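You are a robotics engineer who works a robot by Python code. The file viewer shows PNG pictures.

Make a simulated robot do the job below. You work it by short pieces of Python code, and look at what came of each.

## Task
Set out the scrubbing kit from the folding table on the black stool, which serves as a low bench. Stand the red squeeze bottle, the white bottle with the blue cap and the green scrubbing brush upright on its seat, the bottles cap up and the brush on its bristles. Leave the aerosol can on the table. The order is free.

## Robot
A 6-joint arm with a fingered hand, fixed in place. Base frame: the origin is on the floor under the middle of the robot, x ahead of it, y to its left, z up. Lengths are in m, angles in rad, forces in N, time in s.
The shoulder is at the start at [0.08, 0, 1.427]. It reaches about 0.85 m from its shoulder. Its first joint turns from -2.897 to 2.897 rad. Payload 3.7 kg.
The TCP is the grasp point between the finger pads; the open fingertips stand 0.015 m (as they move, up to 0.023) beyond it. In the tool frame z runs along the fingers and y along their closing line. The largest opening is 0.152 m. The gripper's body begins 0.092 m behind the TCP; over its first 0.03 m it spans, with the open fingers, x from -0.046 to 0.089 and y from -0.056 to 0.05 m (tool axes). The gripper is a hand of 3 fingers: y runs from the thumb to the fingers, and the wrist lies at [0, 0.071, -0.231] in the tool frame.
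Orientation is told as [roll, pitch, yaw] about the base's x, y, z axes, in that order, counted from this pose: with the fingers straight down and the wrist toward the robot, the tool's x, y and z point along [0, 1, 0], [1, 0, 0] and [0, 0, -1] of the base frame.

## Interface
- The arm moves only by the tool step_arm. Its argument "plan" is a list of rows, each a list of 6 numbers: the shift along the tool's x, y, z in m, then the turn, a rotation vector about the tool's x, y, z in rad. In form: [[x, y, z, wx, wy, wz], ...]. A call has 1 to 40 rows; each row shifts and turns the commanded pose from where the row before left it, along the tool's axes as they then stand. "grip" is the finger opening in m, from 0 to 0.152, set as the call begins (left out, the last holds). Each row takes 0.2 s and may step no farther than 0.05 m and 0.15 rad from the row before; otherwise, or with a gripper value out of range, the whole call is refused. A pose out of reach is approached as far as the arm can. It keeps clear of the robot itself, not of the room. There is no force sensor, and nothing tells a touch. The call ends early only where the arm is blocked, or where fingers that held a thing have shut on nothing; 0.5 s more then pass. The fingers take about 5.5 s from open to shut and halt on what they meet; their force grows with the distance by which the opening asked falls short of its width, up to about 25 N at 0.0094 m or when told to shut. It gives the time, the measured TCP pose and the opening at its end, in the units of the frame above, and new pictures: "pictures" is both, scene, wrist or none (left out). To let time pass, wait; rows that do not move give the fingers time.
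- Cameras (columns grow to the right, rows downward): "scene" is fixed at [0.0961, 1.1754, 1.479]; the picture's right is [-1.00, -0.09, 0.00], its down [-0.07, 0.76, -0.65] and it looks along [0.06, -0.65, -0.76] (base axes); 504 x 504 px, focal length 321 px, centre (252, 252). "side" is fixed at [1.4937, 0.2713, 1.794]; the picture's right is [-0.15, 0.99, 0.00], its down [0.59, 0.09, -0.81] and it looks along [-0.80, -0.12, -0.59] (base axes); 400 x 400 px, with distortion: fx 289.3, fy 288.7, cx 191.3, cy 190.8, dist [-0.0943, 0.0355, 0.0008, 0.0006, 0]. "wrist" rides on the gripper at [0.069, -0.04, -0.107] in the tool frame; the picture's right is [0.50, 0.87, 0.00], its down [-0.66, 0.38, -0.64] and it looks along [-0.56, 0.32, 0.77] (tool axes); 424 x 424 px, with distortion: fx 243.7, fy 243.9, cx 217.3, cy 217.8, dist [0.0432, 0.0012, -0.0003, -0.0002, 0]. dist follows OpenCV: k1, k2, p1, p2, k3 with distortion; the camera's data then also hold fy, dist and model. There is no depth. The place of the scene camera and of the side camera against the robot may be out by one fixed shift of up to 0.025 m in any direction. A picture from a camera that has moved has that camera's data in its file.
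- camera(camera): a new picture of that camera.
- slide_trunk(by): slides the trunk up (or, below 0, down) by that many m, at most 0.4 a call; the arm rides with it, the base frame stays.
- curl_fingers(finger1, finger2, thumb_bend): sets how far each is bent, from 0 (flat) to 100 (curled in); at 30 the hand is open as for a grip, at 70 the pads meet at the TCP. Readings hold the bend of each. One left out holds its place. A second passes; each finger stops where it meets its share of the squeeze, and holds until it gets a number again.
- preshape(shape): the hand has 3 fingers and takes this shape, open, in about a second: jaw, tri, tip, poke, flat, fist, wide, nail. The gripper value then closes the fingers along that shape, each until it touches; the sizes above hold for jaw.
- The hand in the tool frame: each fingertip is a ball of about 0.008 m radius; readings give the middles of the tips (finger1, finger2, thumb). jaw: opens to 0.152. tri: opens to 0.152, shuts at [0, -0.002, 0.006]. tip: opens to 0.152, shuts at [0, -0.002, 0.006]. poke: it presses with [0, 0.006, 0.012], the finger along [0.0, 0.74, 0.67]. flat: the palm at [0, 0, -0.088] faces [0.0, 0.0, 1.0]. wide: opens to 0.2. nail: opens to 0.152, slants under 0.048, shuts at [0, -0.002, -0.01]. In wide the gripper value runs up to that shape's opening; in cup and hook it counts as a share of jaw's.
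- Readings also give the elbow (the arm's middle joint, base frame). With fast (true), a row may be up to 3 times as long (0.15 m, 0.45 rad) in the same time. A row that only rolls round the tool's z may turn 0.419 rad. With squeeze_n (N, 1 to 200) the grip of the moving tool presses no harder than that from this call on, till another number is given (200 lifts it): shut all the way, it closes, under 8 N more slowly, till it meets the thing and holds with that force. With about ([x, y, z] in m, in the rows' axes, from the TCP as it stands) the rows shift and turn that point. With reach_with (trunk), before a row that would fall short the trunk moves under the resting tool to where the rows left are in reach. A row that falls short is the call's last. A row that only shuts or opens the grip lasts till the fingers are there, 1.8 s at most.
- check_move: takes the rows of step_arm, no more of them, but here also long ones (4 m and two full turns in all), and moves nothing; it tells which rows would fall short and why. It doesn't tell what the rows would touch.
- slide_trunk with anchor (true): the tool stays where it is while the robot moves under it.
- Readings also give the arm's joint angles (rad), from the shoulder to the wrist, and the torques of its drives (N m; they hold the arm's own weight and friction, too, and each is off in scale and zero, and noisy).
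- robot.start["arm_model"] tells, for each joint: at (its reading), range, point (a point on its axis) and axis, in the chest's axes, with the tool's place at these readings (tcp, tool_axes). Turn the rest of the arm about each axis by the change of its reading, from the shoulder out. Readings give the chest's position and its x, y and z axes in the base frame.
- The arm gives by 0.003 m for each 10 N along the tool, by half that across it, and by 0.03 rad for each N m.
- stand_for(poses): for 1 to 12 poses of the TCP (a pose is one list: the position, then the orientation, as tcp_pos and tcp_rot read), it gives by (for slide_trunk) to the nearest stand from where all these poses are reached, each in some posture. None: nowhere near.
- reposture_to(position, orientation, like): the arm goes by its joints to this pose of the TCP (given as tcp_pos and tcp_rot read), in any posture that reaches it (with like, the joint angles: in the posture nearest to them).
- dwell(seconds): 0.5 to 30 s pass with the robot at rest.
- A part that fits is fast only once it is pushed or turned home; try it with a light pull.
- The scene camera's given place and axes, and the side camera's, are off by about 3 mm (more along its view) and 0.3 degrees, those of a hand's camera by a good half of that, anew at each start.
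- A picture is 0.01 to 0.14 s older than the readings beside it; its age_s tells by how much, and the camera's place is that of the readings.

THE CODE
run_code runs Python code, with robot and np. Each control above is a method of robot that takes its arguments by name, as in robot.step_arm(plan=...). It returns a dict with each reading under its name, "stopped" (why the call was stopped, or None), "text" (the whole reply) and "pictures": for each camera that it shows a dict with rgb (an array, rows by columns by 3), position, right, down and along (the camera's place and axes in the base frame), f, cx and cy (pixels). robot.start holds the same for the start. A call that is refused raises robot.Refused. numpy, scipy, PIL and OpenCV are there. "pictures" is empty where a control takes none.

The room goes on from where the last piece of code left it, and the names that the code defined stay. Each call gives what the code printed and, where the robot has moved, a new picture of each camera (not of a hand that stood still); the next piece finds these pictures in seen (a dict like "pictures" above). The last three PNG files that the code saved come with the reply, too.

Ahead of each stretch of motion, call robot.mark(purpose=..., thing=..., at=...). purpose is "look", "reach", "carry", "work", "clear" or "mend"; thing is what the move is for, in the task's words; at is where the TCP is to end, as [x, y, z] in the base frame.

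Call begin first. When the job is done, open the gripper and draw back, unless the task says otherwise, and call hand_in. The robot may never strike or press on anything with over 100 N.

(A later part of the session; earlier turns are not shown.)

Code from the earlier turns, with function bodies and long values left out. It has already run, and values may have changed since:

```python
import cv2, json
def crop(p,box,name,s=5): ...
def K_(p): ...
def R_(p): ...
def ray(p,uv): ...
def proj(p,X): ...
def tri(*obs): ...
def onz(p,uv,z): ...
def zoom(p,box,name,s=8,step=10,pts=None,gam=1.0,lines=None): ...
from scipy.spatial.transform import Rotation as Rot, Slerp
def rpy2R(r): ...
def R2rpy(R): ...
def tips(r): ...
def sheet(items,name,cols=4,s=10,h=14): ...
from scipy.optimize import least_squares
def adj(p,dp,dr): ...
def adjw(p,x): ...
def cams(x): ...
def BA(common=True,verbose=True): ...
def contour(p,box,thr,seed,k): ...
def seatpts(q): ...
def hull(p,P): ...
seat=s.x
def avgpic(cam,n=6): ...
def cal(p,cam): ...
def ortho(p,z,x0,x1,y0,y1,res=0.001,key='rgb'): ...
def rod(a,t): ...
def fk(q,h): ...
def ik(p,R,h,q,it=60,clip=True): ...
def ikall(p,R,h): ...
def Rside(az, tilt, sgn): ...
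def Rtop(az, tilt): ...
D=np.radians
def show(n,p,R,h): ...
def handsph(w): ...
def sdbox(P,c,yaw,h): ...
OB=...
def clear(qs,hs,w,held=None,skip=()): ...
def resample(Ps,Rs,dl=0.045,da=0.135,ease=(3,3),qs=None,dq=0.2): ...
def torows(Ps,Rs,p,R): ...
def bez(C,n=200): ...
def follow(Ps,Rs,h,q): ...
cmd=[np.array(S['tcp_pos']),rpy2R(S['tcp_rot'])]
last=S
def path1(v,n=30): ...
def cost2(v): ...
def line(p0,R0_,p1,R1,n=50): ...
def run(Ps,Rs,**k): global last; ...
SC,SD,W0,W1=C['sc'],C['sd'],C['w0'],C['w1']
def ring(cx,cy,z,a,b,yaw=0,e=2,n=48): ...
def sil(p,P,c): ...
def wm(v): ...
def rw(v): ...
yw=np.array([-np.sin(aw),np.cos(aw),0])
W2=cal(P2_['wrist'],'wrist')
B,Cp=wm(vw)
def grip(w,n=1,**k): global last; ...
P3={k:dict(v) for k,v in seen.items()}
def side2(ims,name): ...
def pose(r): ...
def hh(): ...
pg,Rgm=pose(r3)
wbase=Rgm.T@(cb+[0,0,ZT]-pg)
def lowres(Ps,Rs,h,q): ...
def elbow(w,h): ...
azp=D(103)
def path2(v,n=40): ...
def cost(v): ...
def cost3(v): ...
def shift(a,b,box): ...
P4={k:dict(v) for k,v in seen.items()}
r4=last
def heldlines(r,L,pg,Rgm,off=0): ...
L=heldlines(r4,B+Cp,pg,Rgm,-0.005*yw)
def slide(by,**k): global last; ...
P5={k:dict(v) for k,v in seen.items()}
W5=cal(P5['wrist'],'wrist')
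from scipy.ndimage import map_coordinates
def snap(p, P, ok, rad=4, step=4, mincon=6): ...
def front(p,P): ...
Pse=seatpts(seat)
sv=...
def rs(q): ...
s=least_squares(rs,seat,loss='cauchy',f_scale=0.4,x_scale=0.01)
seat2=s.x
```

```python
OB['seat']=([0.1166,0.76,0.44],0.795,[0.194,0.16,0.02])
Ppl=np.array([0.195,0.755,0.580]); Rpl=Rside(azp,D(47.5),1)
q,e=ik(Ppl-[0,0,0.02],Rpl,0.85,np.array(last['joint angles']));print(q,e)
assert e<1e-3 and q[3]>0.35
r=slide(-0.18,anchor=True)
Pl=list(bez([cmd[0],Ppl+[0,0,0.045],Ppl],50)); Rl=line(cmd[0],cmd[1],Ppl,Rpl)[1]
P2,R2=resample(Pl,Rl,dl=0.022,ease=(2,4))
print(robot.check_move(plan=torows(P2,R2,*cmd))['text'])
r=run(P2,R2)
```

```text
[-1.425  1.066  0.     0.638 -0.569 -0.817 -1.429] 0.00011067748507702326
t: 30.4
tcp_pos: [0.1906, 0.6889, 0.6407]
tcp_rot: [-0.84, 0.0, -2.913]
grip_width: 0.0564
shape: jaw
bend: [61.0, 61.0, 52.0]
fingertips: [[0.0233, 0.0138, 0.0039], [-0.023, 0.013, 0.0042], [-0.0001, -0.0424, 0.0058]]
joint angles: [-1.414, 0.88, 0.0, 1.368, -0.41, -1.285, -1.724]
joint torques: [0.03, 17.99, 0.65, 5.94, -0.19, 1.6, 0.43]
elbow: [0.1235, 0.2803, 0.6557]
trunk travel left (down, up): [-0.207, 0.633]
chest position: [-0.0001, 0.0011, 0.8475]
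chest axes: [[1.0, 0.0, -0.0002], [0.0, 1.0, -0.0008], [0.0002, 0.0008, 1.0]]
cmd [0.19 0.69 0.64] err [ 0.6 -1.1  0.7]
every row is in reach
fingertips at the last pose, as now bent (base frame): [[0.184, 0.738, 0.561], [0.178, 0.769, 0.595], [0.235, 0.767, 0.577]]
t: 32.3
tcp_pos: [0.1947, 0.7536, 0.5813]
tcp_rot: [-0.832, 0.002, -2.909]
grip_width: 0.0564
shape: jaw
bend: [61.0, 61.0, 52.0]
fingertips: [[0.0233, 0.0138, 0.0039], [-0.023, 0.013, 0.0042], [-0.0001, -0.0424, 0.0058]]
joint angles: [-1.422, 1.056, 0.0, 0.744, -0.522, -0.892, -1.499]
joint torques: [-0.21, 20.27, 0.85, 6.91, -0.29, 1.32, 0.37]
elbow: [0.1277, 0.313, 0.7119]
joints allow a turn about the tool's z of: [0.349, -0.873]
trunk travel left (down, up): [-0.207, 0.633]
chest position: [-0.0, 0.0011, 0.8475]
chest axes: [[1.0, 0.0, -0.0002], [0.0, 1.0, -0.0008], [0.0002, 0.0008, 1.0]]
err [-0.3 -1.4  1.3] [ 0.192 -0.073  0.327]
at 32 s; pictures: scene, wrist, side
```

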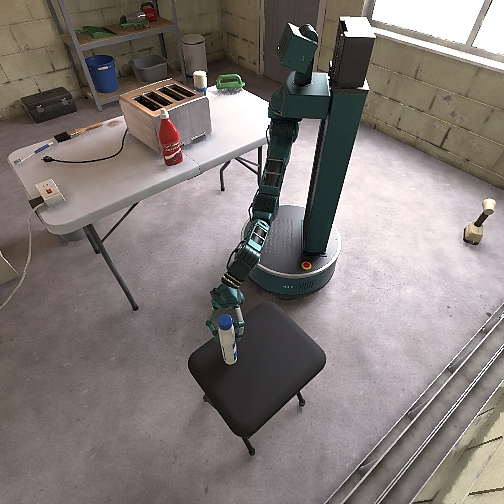

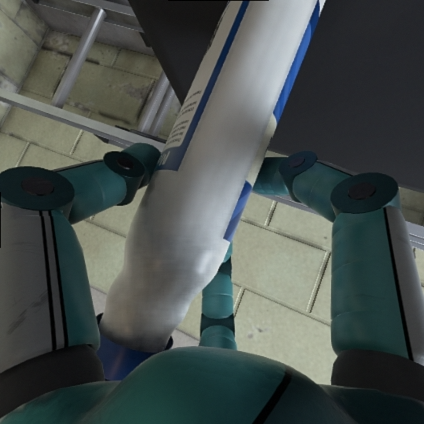

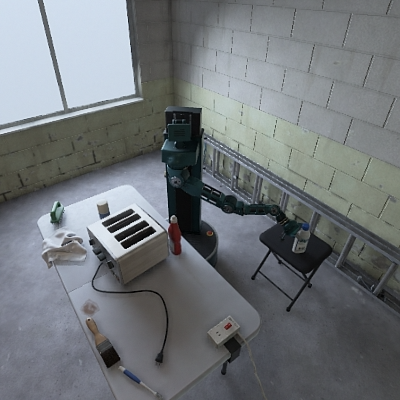

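```python
P6={k:dict(v) for k,v in seen.items()}; r6=last; W6=cal(P6['wrist'],'wrist')
Pse=seatpts(seat2)
sv.append((W6,snap(W6,front(W6,Pse),lambda u,v:(v>5 and v<98 and u<182) or (325<u<350 and v>100) or (402<u<420 and v>100),5,4)))
print(np.round(sil(W6,front(W6,Pse),sv[4][1]),1))
s=least_squares(rs,seat2,loss='cauchy',f_scale=0.4,x_scale=0.01);seat3=s.x;print(seat3.round(4).tolist(),np.median(abs(s.fun)))
print(shift(P3['wrist'],P6['wrist'],(165,135,195,180)))
```

```text
[-4.3 -4.2 -4.1 -4.3 -4.1 -1.  -1.3 -1.8 -2.3 -2.6 -3.2 -3.6 -1.1 -1.2 -1.3 -1.3 -1.1 -1.1 -1.2 -1.2 -1.1 -1.3 -1.3 -1.  -1.  -1.1  1.7  3.2  3.   3.1  3.3
 -1.2 -1.1 -1.2 -1.4 -1.4 -1.3 -1.3]
[0.1163, 0.7595, 0.7926, 0.1943, 0.1604, 0.0521, 0.4591, 0.0386, 0.0313] 0.1758188815495032
(2, -1, 0.94)
at 32 s; pictures: none, as the robot has not moved
```

```python
def quiet(Ps,Rs,**k):
    global last
    r=robot.step_arm(plan=torows(Ps,Rs,*cmd),**k); last=r
    if r['stopped'] is None: cmd[0],cmd[1]=np.array(Ps[-1]),np.array(Rs[-1])
    else: cmd[0],cmd[1]=pose(r); print(r['stopped'])
    print(r['t'],'cmd z',round(cmd[0][2],4),r['tcp_pos'],r['tcp_rot'],r['joint torques'],r['grip_width']); return r
t0=np.array(last['joint torques'])
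for dz in([0.004,0.007],[0.003],[0.003]):
    r=quiet([cmd[0]-[0,0,d] for d in dz],[cmd[1]]*len(dz),pictures='wrist')
    print(shift(P6['wrist'],r['pictures']['wrist'],(165,135,195,180)))
    if r['stopped'] or r['joint torques'][1]<t0[1]-1.6: break
```

```text
34.0 cmd z 0.573 [0.1957, 0.7537, 0.5738] [-0.833, 0.003, -2.911] [-0.14, 20.81, 0.78, 6.68, -0.3, 1.34, 0.41] 0.0564
(0, 0, 0.99)
34.7 cmd z 0.57 [0.1956, 0.7536, 0.5709] [-0.833, 0.003, -2.911] [0.02, 20.52, 0.64, 7.03, -0.26, 1.34, 0.38] 0.0564
(0, 0, 0.99)
35.4 cmd z 0.567 [0.1947, 0.7542, 0.5687] [-0.833, 0.003, -2.911] [0.14, 20.39, 0.7, 7.37, -0.23, 1.31, 0.39] 0.0564
(0, 0, 0.99)
at 35 s; pictures: scene, wrist, side
```

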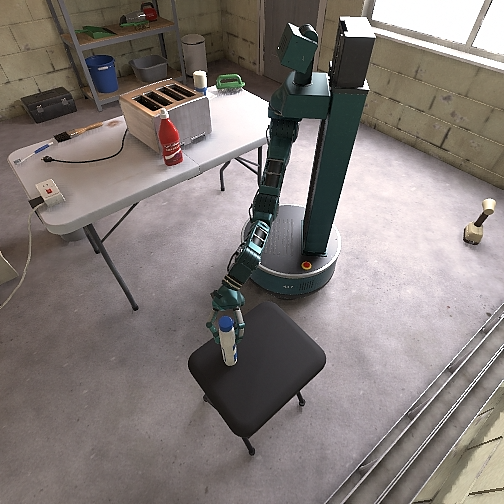

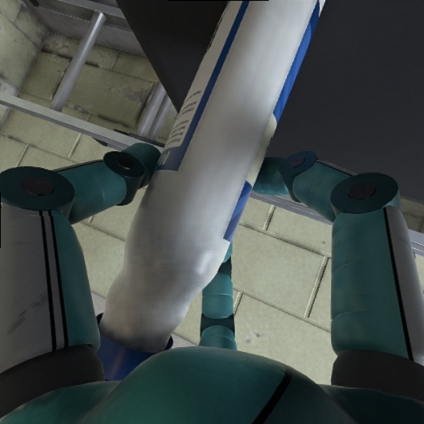

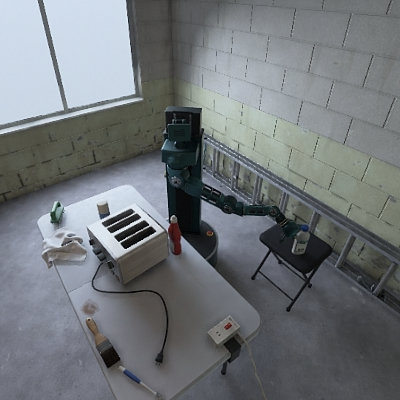

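```python
for dz in([0.003],[0.003],[0.003]):
    r=quiet([cmd[0]-[0,0,d] for d in dz],[cmd[1]]*len(dz),pictures='wrist')
    sh=shift(P6['wrist'],r['pictures']['wrist'],(165,135,195,180));print(sh)
    if r['stopped'] or r['joint torques'][1]<19.3 or r['joint torques'][5]<1.05 or max(abs(sh[0]),abs(sh[1]))>1: break
```

```text
36.1 cmd z 0.564 [0.1949, 0.7528, 0.5668] [-0.833, 0.003, -2.908] [0.35, 17.86, 0.43, 5.82, -0.36, 0.82, 0.22] 0.0564
(0, 0, 0.98)
at 36 s; pictures: scene, wrist, side
```

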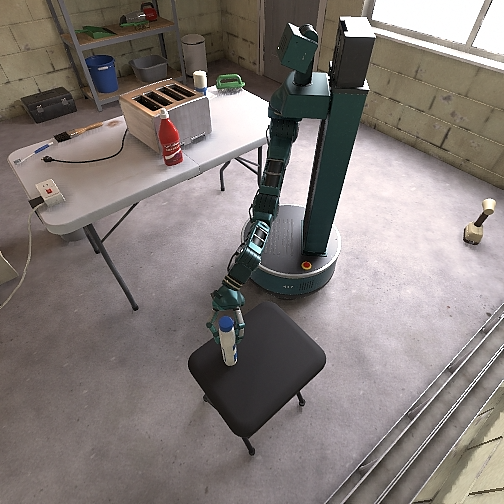

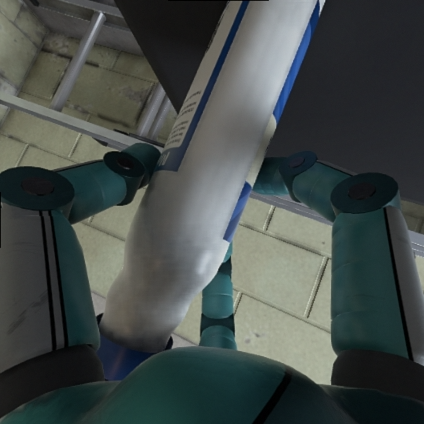

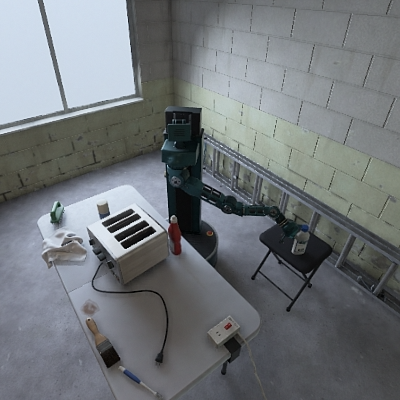

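```python
rW=last
dp=np.array([np.cos(azp),np.sin(azp),0])
robot.mark(purpose='clear',thing='white bottle with the blue cap',at=(cmd[0]-0.11*dp+[0,0,0.09]).tolist())
r=grip(0.12,2)
```

```text
t: 38.0
tcp_pos: [0.1954, 0.7516, 0.5663]
tcp_rot: [-0.832, 0.005, -2.908]
grip_width: 0.1199
shape: jaw
bend: [39.0, 39.0, 38.0]
fingertips: [[0.0595, 0.0344, 0.006], [-0.0595, 0.0339, 0.0056], [0.0006, -0.0696, 0.0064]]
joint angles: [-1.424, 1.047, 0.0, 0.703, -0.546, -0.848, -1.466]
joint torques: [0.14, 18.04, 0.64, 5.45, -0.22, 0.76, 0.19]
elbow: [0.1269, 0.309, 0.7044]
joints allow a turn about the tool's z of: [0.349, -0.873]
trunk travel left (down, up): [-0.207, 0.633]
chest position: [-0.0002, 0.0007, 0.8475]
chest axes: [[1.0, 0.0, 0.0], [0.0, 1.0, -0.0002], [0.0, 0.0002, 1.0]]
at 38 s; pictures: scene, wrist, side
```

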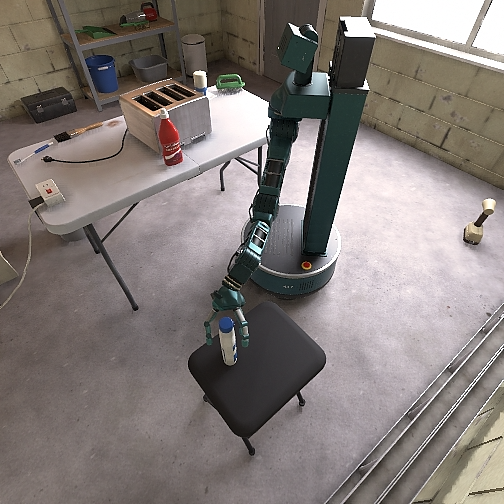

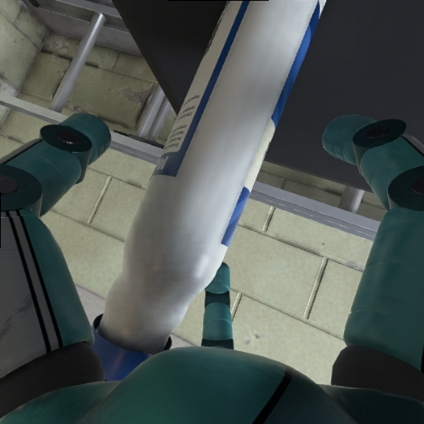

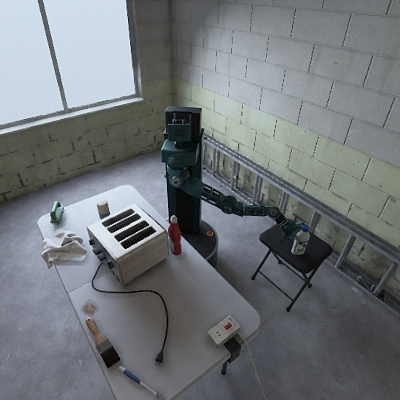

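```python
pW,RW=pose(rW); wb=pW+RW@wbase; print('white base',wb); ZS=0.4545
OB['white']=([wb[0],wb[1],ZS+0.078],azp,[0.041,0.0232,0.078]);OB['wcap']=([wb[0],wb[1],ZS+0.181],azp,[0.022,0.021,0.031])
h=hh();qn=np.array(last['joint angles'])
yp=np.array([-dp[1],dp[0],0])
Pb=cmd[0]-0.11*dp+[0,0,0.115]
Pl=list(bez([cmd[0],cmd[0]-0.07*dp+[0,0,0.04],Pb],50))
PA,RA=resample(Pl,[cmd[1]]*50,dl=0.035,ease=(3,2));qa,em=follow(PA,RA,h,qn);print(em,qa[-1],clear(qa,h,0.12))
up=0.32;h2=h+up
ab=D(-74);cbr=np.array([0.396,-0.650,0.785]);Rb=Rtop(ab,D(29))
Pgb=cbr-Rb@[0,-0.005,0.003]; Ppb=Pgb-0.075*Rb[:,2]
OB['brush']=([0.39,-0.652,0.755],D(16),[0.08,0.032,0.041])
def cyl(p): return np.array([np.arctan2(p[1],p[0]-0.08),np.hypot(p[1],p[0]-0.08),p[2]])
def swing(p0,Ra,p1,Rb_,mids,n=200,u0=0,u1=1):
    Cc=bez([cyl(p0)]+mids+[cyl(p1)],n); Rz=lambda a:Rot.from_euler('z',a).as_matrix()
    t=np.clip((np.linspace(0,1,n)-u0)/(u1-u0),0,1)
    rel=Slerp([0,1],Rot.from_matrix([Rz(-Cc[0,0])@Ra,Rz(-Cc[-1,0])@Rb_]))(t).as_matrix()
    return np.c_[0.08+Cc[:,1]*np.cos(Cc[:,0]),Cc[:,1]*np.sin(Cc[:,0]),Cc[:,2]],[Rz(c[0])@R for c,R in zip(Cc,rel)]
Pl,Rl=swing(Pb+[0,0,up],cmd[1],Ppb,Rb,[[D(62),0.59,1.03],[D(15),0.55,1.07],[D(-35),0.58,1.06],[D(-60),0.65,0.98]])
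PB,RB=resample(Pl,Rl,dl=0.048,da=0.14,ease=(3,4));qb,em=follow(PB,RB,h2,qa[-1]);print(len(PB),em,clear(qb,h2,0.12))
for P,q in list(zip(PB,qb))[::3]:print(P,q)
print(qb[-1],ik(Pgb,Rb,h2,qb[-1]))
```

```text
white base [0.209 0.759 0.454]
8.774285910857246e-05 [-1.341  0.878  0.     1.571 -0.336 -1.465 -1.855] {('hand', 'white'): (0.008, 0), ('hand', 'wcap'): (0.01, 0), ('hand', 'seat'): (0.046, 0)}
36 1.3321335764273617e-05 {('hand', 'table'): (0.098, 35), ('hand', 'toaster'): (0.099, 24), ('hand', 'can'): (0.062, 25), ('hand', 'red'): (0.067, 15), ('hand', 'brush'): (0.033, 35), ('arm', 'toaster'): (0.055, 24), ('arm', 'red'): (0.069, 16)}
[0.232 0.639 1.001] [-1.32   0.872  0.     1.6   -0.335 -1.484 -1.872]
[0.332 0.567 1.018] [-1.138  0.846  0.     1.776 -0.333 -1.608 -1.995]
[0.436 0.475 1.034] [-0.918  0.846  0.     1.894 -0.335 -1.7   -2.114]
[0.524 0.368 1.046] [-0.687  0.861  0.     1.958 -0.336 -1.756 -2.219]
[0.592 0.246 1.055] [-0.45   0.879  0.     1.987 -0.335 -1.783 -2.314]
[0.633 0.112 1.061] [-0.211  0.897  0.     1.992 -0.331 -1.787 -2.406]
[ 0.645 -0.027  1.062] [ 0.028  0.909  0.     1.977 -0.323 -1.765 -2.496]
[ 0.629 -0.165  1.058] [ 0.264  0.911  0.     1.938 -0.311 -1.712 -2.583]
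[ 0.588 -0.298  1.045] [ 0.493  0.901  0.     1.87  -0.296 -1.621 -2.665]
[ 0.524 -0.42   1.021] [ 0.711  0.879  0.     1.767 -0.281 -1.485 -2.743]
[ 0.448 -0.525  0.971] [ 0.905  0.83   0.     1.61  -0.272 -1.27  -2.812]
[ 0.392 -0.596  0.882] [ 1.028  0.763  0.     1.353 -0.293 -0.946 -2.845]
[ 1.045  0.752  0.     1.247 -0.313 -0.831 -2.837] (array([ 1.061,  0.87 ,  0.   ,  0.757, -0.48 , -0.479, -2.625]), np.float64(0.00012359714509992028))
at 38 s; pictures: none, as the robot has not moved
```

```python
robot.mark(purpose='clear',thing='white bottle with the blue cap',at=Pb.tolist())
r=run(PA,RA,pictures='wrist'); P7=r['pictures']; r7=r
assert r['stopped'] is None
robot.mark(purpose='reach',thing='green scrubbing brush',at=Pgb.tolist())
r=slide(up); h=hh()
Pl,Rl=swing(cmd[0],cmd[1],Ppb,Rb,[[D(62),0.59,1.035],[D(15),0.55,1.075],[D(-35),0.58,1.075],[D(-60),0.65,0.985]])
PB,RB=resample(Pl,Rl,dl=0.048,da=0.14,ease=(3,4));qb,em=follow(PB,RB,h,np.array(last['joint angles']));print(len(PB),em,clear(qb,h,0.10))
ck=robot.check_move(plan=torows(PB,RB,*cmd))['text'];print(ck)
if ck.startswith('every row'): r=run(PB,RB,grip=0.10)
```

```text
t: 40.4
tcp_pos: [0.2186, 0.6465, 0.6789]
tcp_rot: [-0.832, 0.003, -2.908]
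grip_width: 0.1199
shape: jaw
bend: [39.0, 39.0, 38.0]
fingertips: [[0.0595, 0.0344, 0.006], [-0.0595, 0.0339, 0.0056], [0.0006, -0.0696, 0.0064]]
joint angles: [-1.34, 0.867, 0.0, 1.585, -0.333, -1.461, -1.859]
joint torques: [0.09, 15.59, 0.6, 4.25, -0.1, 1.03, 0.28]
elbow: [0.1462, 0.2789, 0.657]
joints allow a turn about the tool's z of: [1.047, -1.047]
trunk travel left (down, up): [-0.207, 0.633]
chest position: [-0.0002, 0.0007, 0.8475]
chest axes: [[1.0, 0.0, 0.0], [0.0, 1.0, -0.0002], [0.0, 0.0002, 1.0]]
err [-1.145 -1.319 -0.1  ] [ 0.205 -0.129  0.384]
t: 44.8
tcp_pos: [0.2195, 0.6471, 0.9979]
tcp_rot: [-0.832, 0.005, -2.908]
grip_width: 0.1199
shape: jaw
bend: [39.0, 39.0, 38.0]
fingertips: [[0.0595, 0.0344, 0.006], [-0.0595, 0.0339, 0.0056], [0.0006, -0.0696, 0.0064]]
joint angles: [-1.34, 0.873, 0.0, 1.581, -0.333, -1.461, -1.859]
joint torques: [-0.11, 16.3, 0.43, 4.53, -0.08, 0.85, 0.16]
elbow: [0.1449, 0.2736, 0.9786]
trunk travel left (down, up): [-0.527, 0.313]
chest position: [0.0005, 0.002, 1.1674]
chest axes: [[1.0, 0.0, 0.0], [0.0, 1.0, -0.0003], [0.0, 0.0003, 1.0]]
cmd [0.22  0.648 0.999] err [-0.245 -0.719 -1.1  ]
36 1.368164223420749e-05 {('hand', 'can'): (0.078, 25), ('hand', 'red'): (0.082, 15), ('hand', 'brush'): (0.032, 35), ('arm', 'toaster'): (0.059, 24), ('arm', 'red'): (0.068, 16)}
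every row is in reach
fingertips at the last pose, as now bent (base frame): [[0.322, -0.601, 0.829], [0.436, -0.568, 0.829], [0.404, -0.671, 0.879]]
t: 52.5
tcp_pos: [0.386, -0.61, 0.8482]
tcp_rot: [-0.004, 0.505, 1.854]
grip_width: 0.0992
shape: jaw
bend: [44.0, 44.0, 44.0]
fingertips: [[0.0502, 0.0285, 0.0065], [-0.051, 0.0295, 0.0065], [-0.0003, -0.058, 0.0055]]
joint angles: [1.045, 0.757, 0.0, 1.234, -0.309, -0.822, -2.836]
joint torques: [0.15, 15.71, 0.82, 5.38, -0.19, 1.05, 0.14]
elbow: [0.2099, -0.2259, 0.9409]
joints allow a turn about the tool's z of: [1.571, 0.0]
trunk travel left (down, up): [-0.527, 0.313]
chest position: [0.0005, 0.0015, 1.1674]
chest axes: [[1.0, 0.0, 0.0], [0.0, 1.0, 0.0002], [0.0, -0.0002, 1.0]]
err [ 1.629 -0.554 -2.596] [ 0.119 -0.174  0.337]
at 52 s; pictures: scene, wrist, side
```

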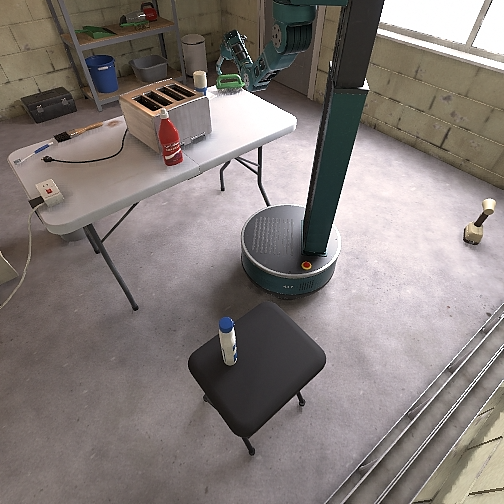

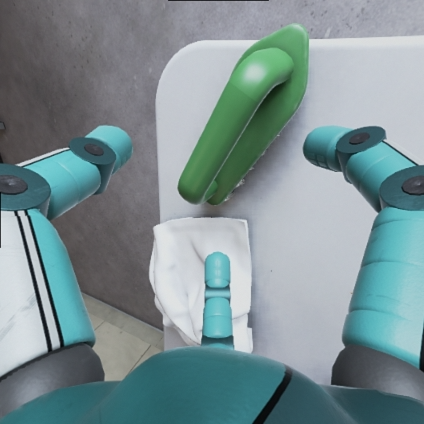

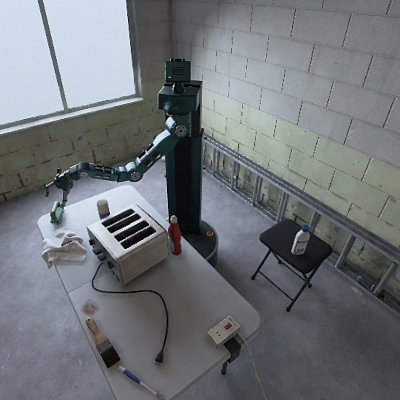

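```python
P8={k:dict(v) for k,v in seen.items()}; r8=last; W8=cal(P8['wrist'],'wrist')
ex=np.array([np.cos(D(16)),np.sin(D(16)),0])
zoom(W8,(160,10,330,220),'a.png',6,step=10,lines=[np.array([[0.338,-0.669,0.747],cbr-0.048*ex,cbr+0.048*ex,[0.453,-0.637,0.747]])],pts=[cbr])
zoom(W2,(75,110,165,195),'b.png',10,step=5,lines=[np.array([[0.338,-0.669,0.747],cbr-0.048*ex,cbr+0.048*ex,[0.453,-0.637,0.747]])],pts=[cbr])
```

```text
at 52 s; pictures: a.png, b.png
```

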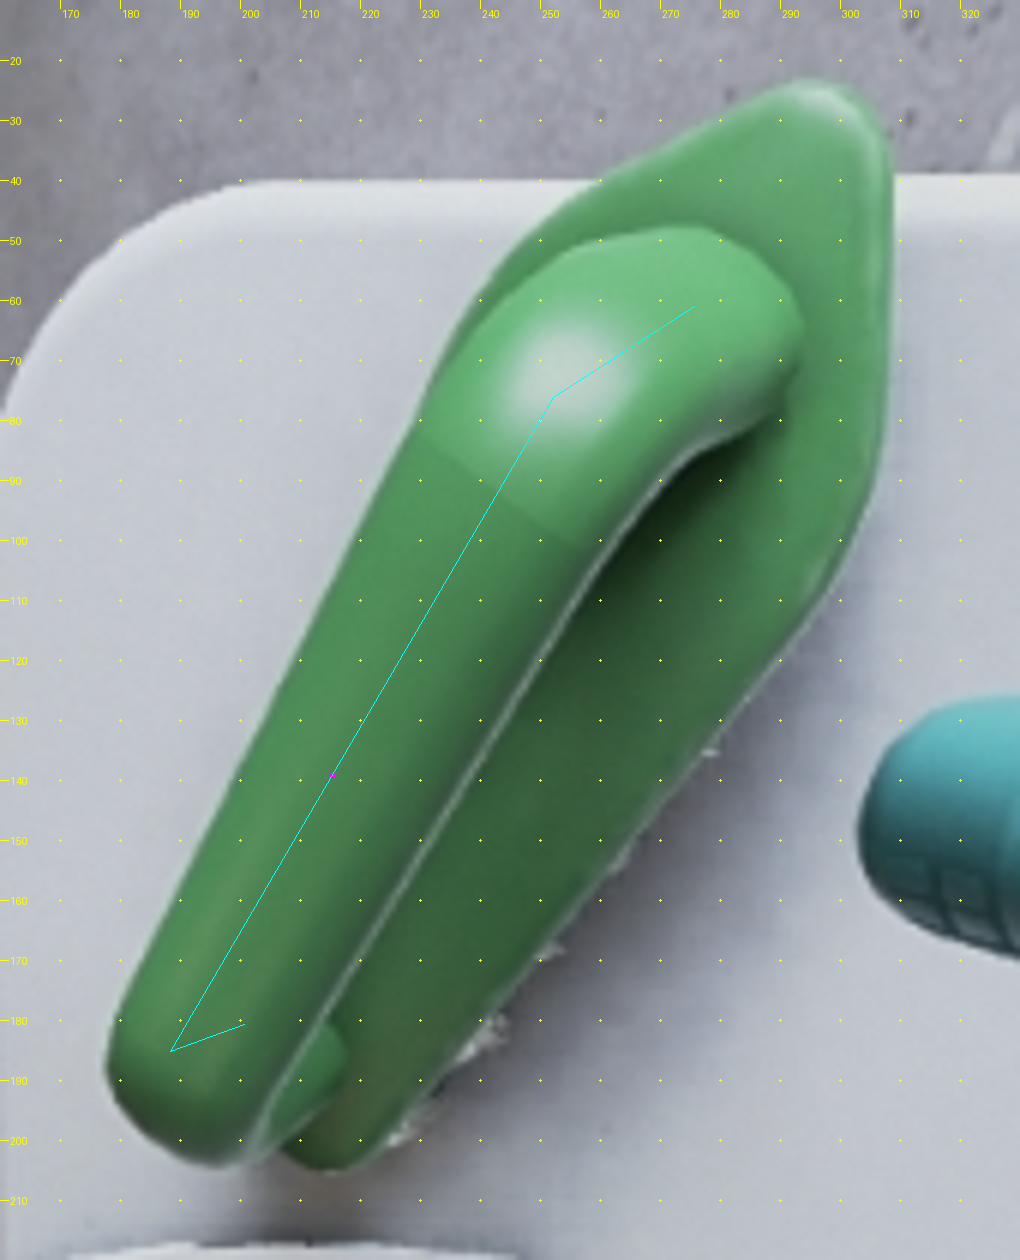

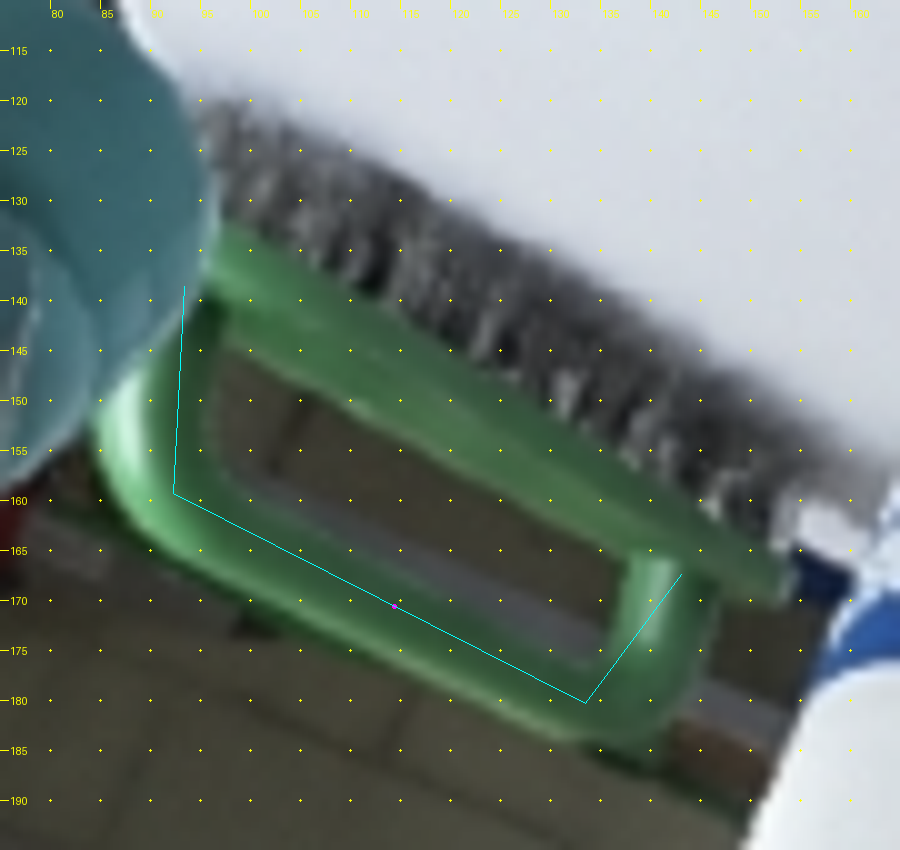

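```python
ab=D(-72.7);cbr=np.array([0.3962,-0.6472,0.7855]);Rb=Rtop(ab,D(26.5))
Pgb=cbr-Rb@[0,-0.006,0.0035]+[-0.001,0,0.001]
P2,R2=resample(*line(cmd[0],cmd[1],Pgb,Rb),dl=0.022,ease=(2,3));q2,em=follow(P2,R2,h,np.array(last['joint angles']));print(q2[-1],em)
ck=robot.check_move(plan=torows(P2,R2,*cmd))['text'];print(ck)
robot.mark(purpose='reach',thing='green scrubbing brush',at=Pgb.tolist())
if ck.startswith('every row'): r=run(P2,R2,grip=0.08)
P9={'wrist':robot.camera(camera='wrist')['pictures']['wrist']}; r9=last; W9=cal(P9['wrist'],'wrist')
ex=np.array([-np.sin(ab),np.cos(ab),0])
zoom(W9,(0,0,424,424),'a.png',3,step=20,lines=[np.array([cbr-0.048*ex,cbr+0.048*ex])],pts=np.vstack([cbr,tips(r9)]))
```

```text
[ 1.07   0.881  0.     0.768 -0.37  -0.526 -2.738] 0.00016606158527580065
every row is in reach
fingertips at the last pose, as now bent (base frame): [[0.341, -0.634, 0.769], [0.437, -0.604, 0.769], [0.412, -0.693, 0.807]]
t: 54.4
tcp_pos: [0.397, -0.6415, 0.7872]
tcp_rot: [0.001, 0.461, 1.878]
grip_width: 0.0795
shape: jaw
bend: [49.0, 49.0, 49.0]
fingertips: [[0.041, 0.0241, 0.0051], [-0.0408, 0.0235, 0.0059], [-0.0003, -0.048, 0.0061]]
joint angles: [1.066, 0.897, 0.0, 0.735, -0.38, -0.511, -2.724]
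joint torques: [-0.3, 17.32, 0.67, 5.59, -0.16, 0.82, 0.04]
elbow: [0.2213, -0.2502, 0.9808]
joints allow a turn about the tool's z of: [0.524, 0.0]
trunk travel left (down, up): [-0.527, 0.313]
chest position: [-0.0016, 0.0003, 1.166]
chest axes: [[1.0, 0.0, 0.0], [0.0, 1.0, 0.0003], [0.0, -0.0003, 1.0]]
err [ 3.861 -0.918  0.245] [0.067 0.075 0.276]
at 54 s; pictures: scene, wrist, side, a.png
```

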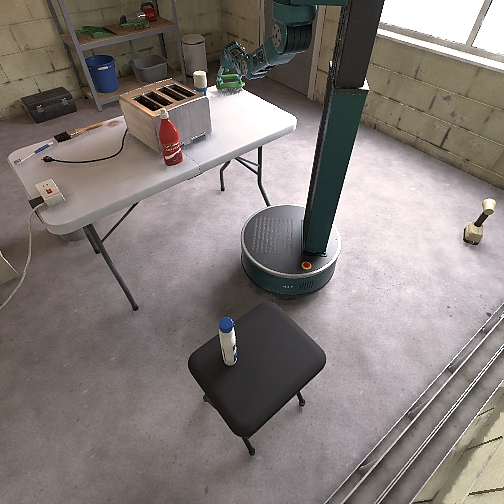

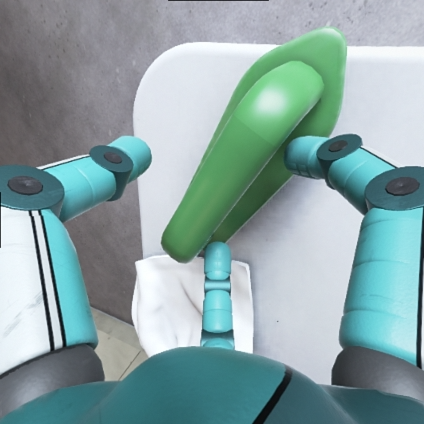

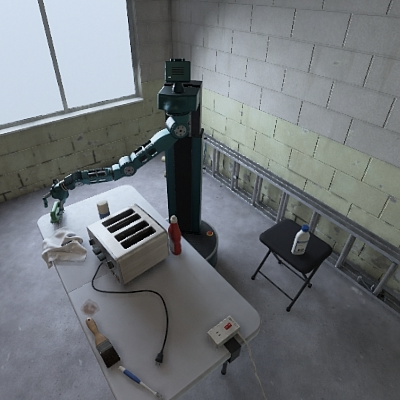

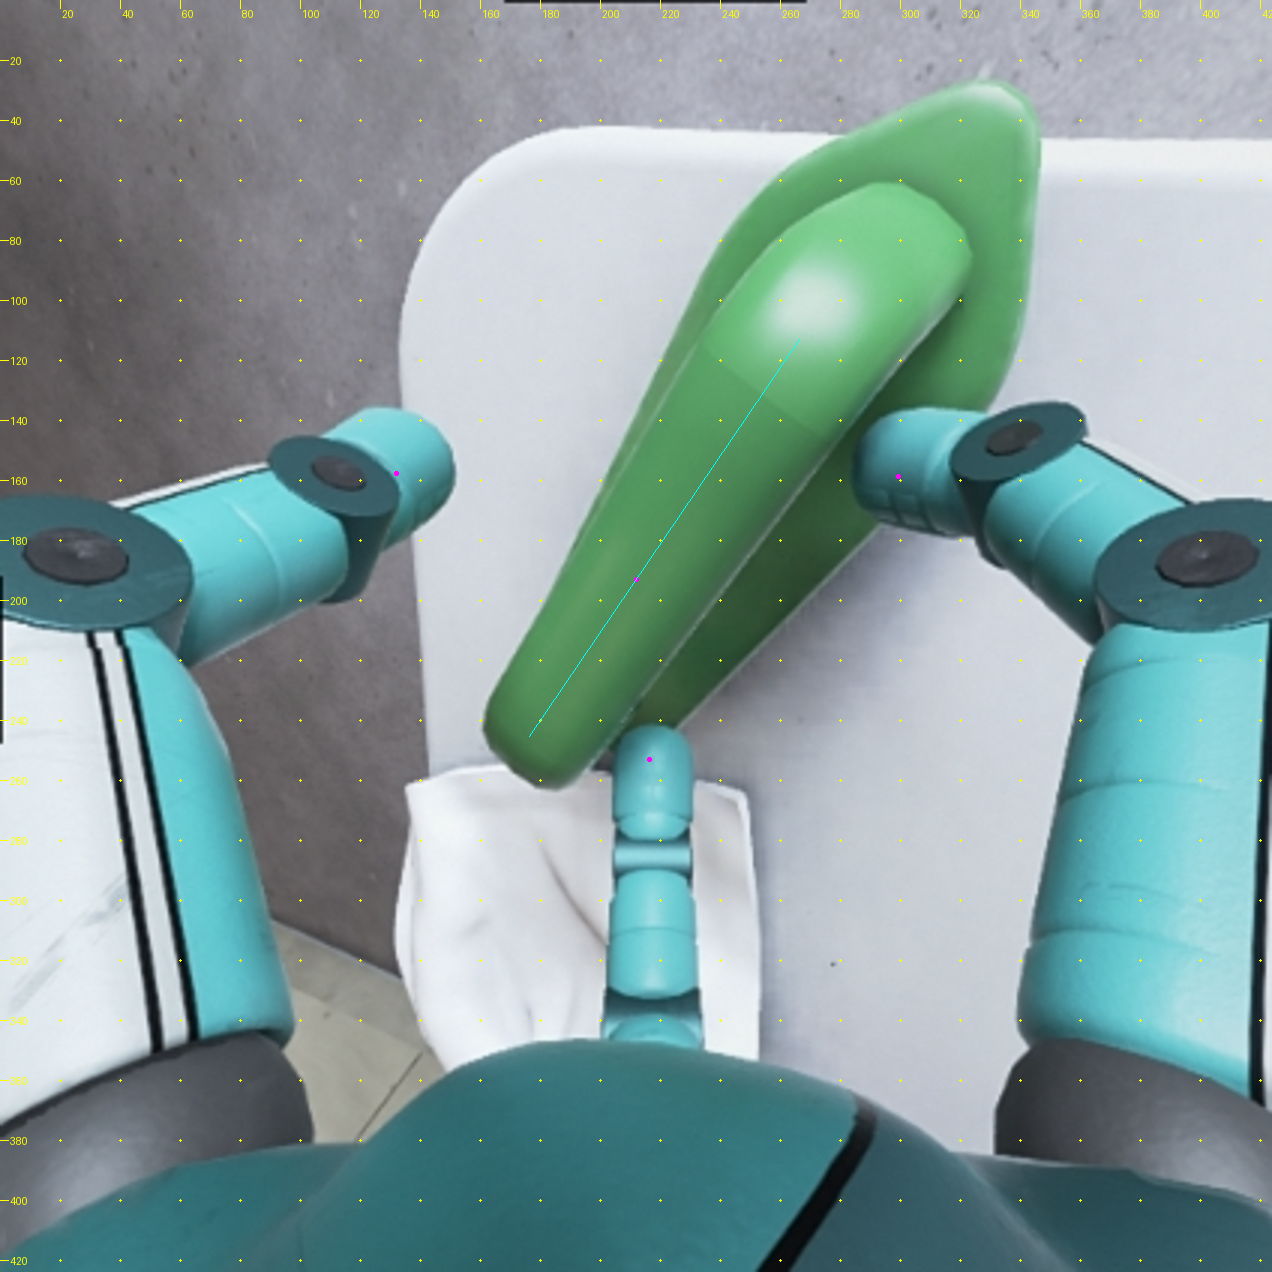

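```python
r=grip(0.0,3,squeeze_n=14)
```

```text
t: 58.7
tcp_pos: [0.3973, -0.6413, 0.7869]
tcp_rot: [0.001, 0.461, 1.878]
grip_width: 0.0211
shape: jaw
bend: [71.0, 71.0, 59.0]
fingertips: [[0.0059, 0.0032, 0.0051], [-0.0061, 0.0032, 0.0039], [0.0005, -0.0314, 0.0073]]
joint angles: [1.066, 0.897, 0.0, 0.735, -0.38, -0.51, -2.724]
joint torques: [-0.02, 17.96, 0.64, 6.17, -0.18, 1.12, 0.09]
elbow: [0.2195, -0.2509, 0.9821]
joints allow a turn about the tool's z of: [0.524, 0.0]
trunk travel left (down, up): [-0.527, 0.313]
chest position: [-0.0015, 0.0003, 1.166]
chest axes: [[1.0, 0.0, -0.0001], [0.0, 1.0, 0.0004], [0.0001, -0.0004, 1.0]]
at 59 s; pictures: scene, wrist, side
```

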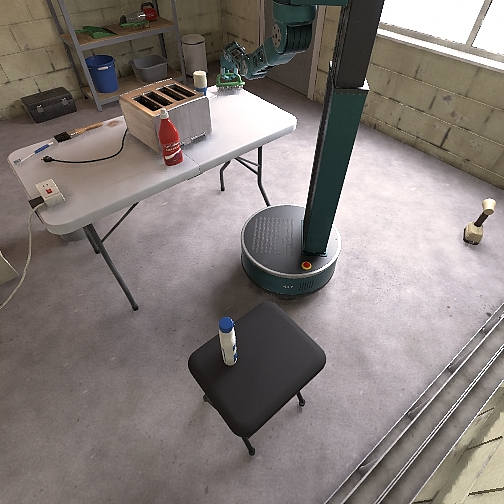

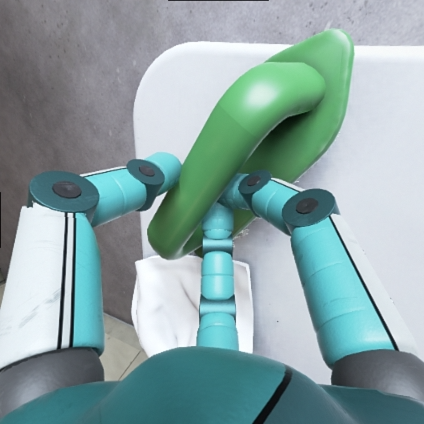

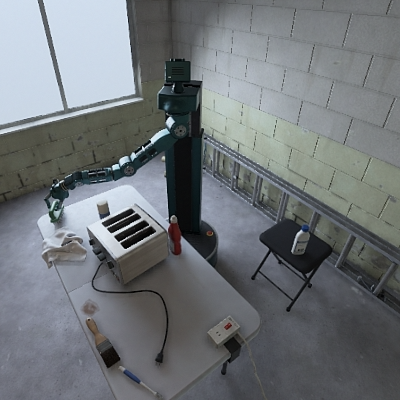

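```python
P10={k:dict(v) for k,v in seen.items()}; r10=last; W10=cal(P10['wrist'],'wrist')
zoom(W10,(120,15,370,275),'a.png',5,step=10,pts=tips(r10))
zoom(W9,(120,15,370,275),'b.png',5,step=10)
side2([zoom(cal(p['side'],'side'),(38,185,73,235),None,12,step=5,gam=.8) for p in(P8,P10)]+[zoom(cal(p['scene'],'scene'),(210,55,250,105),None,12,step=5) for p in(P8,P10)],'c.png')
```

```text
at 59 s; pictures: a.png, b.png, c.png
```

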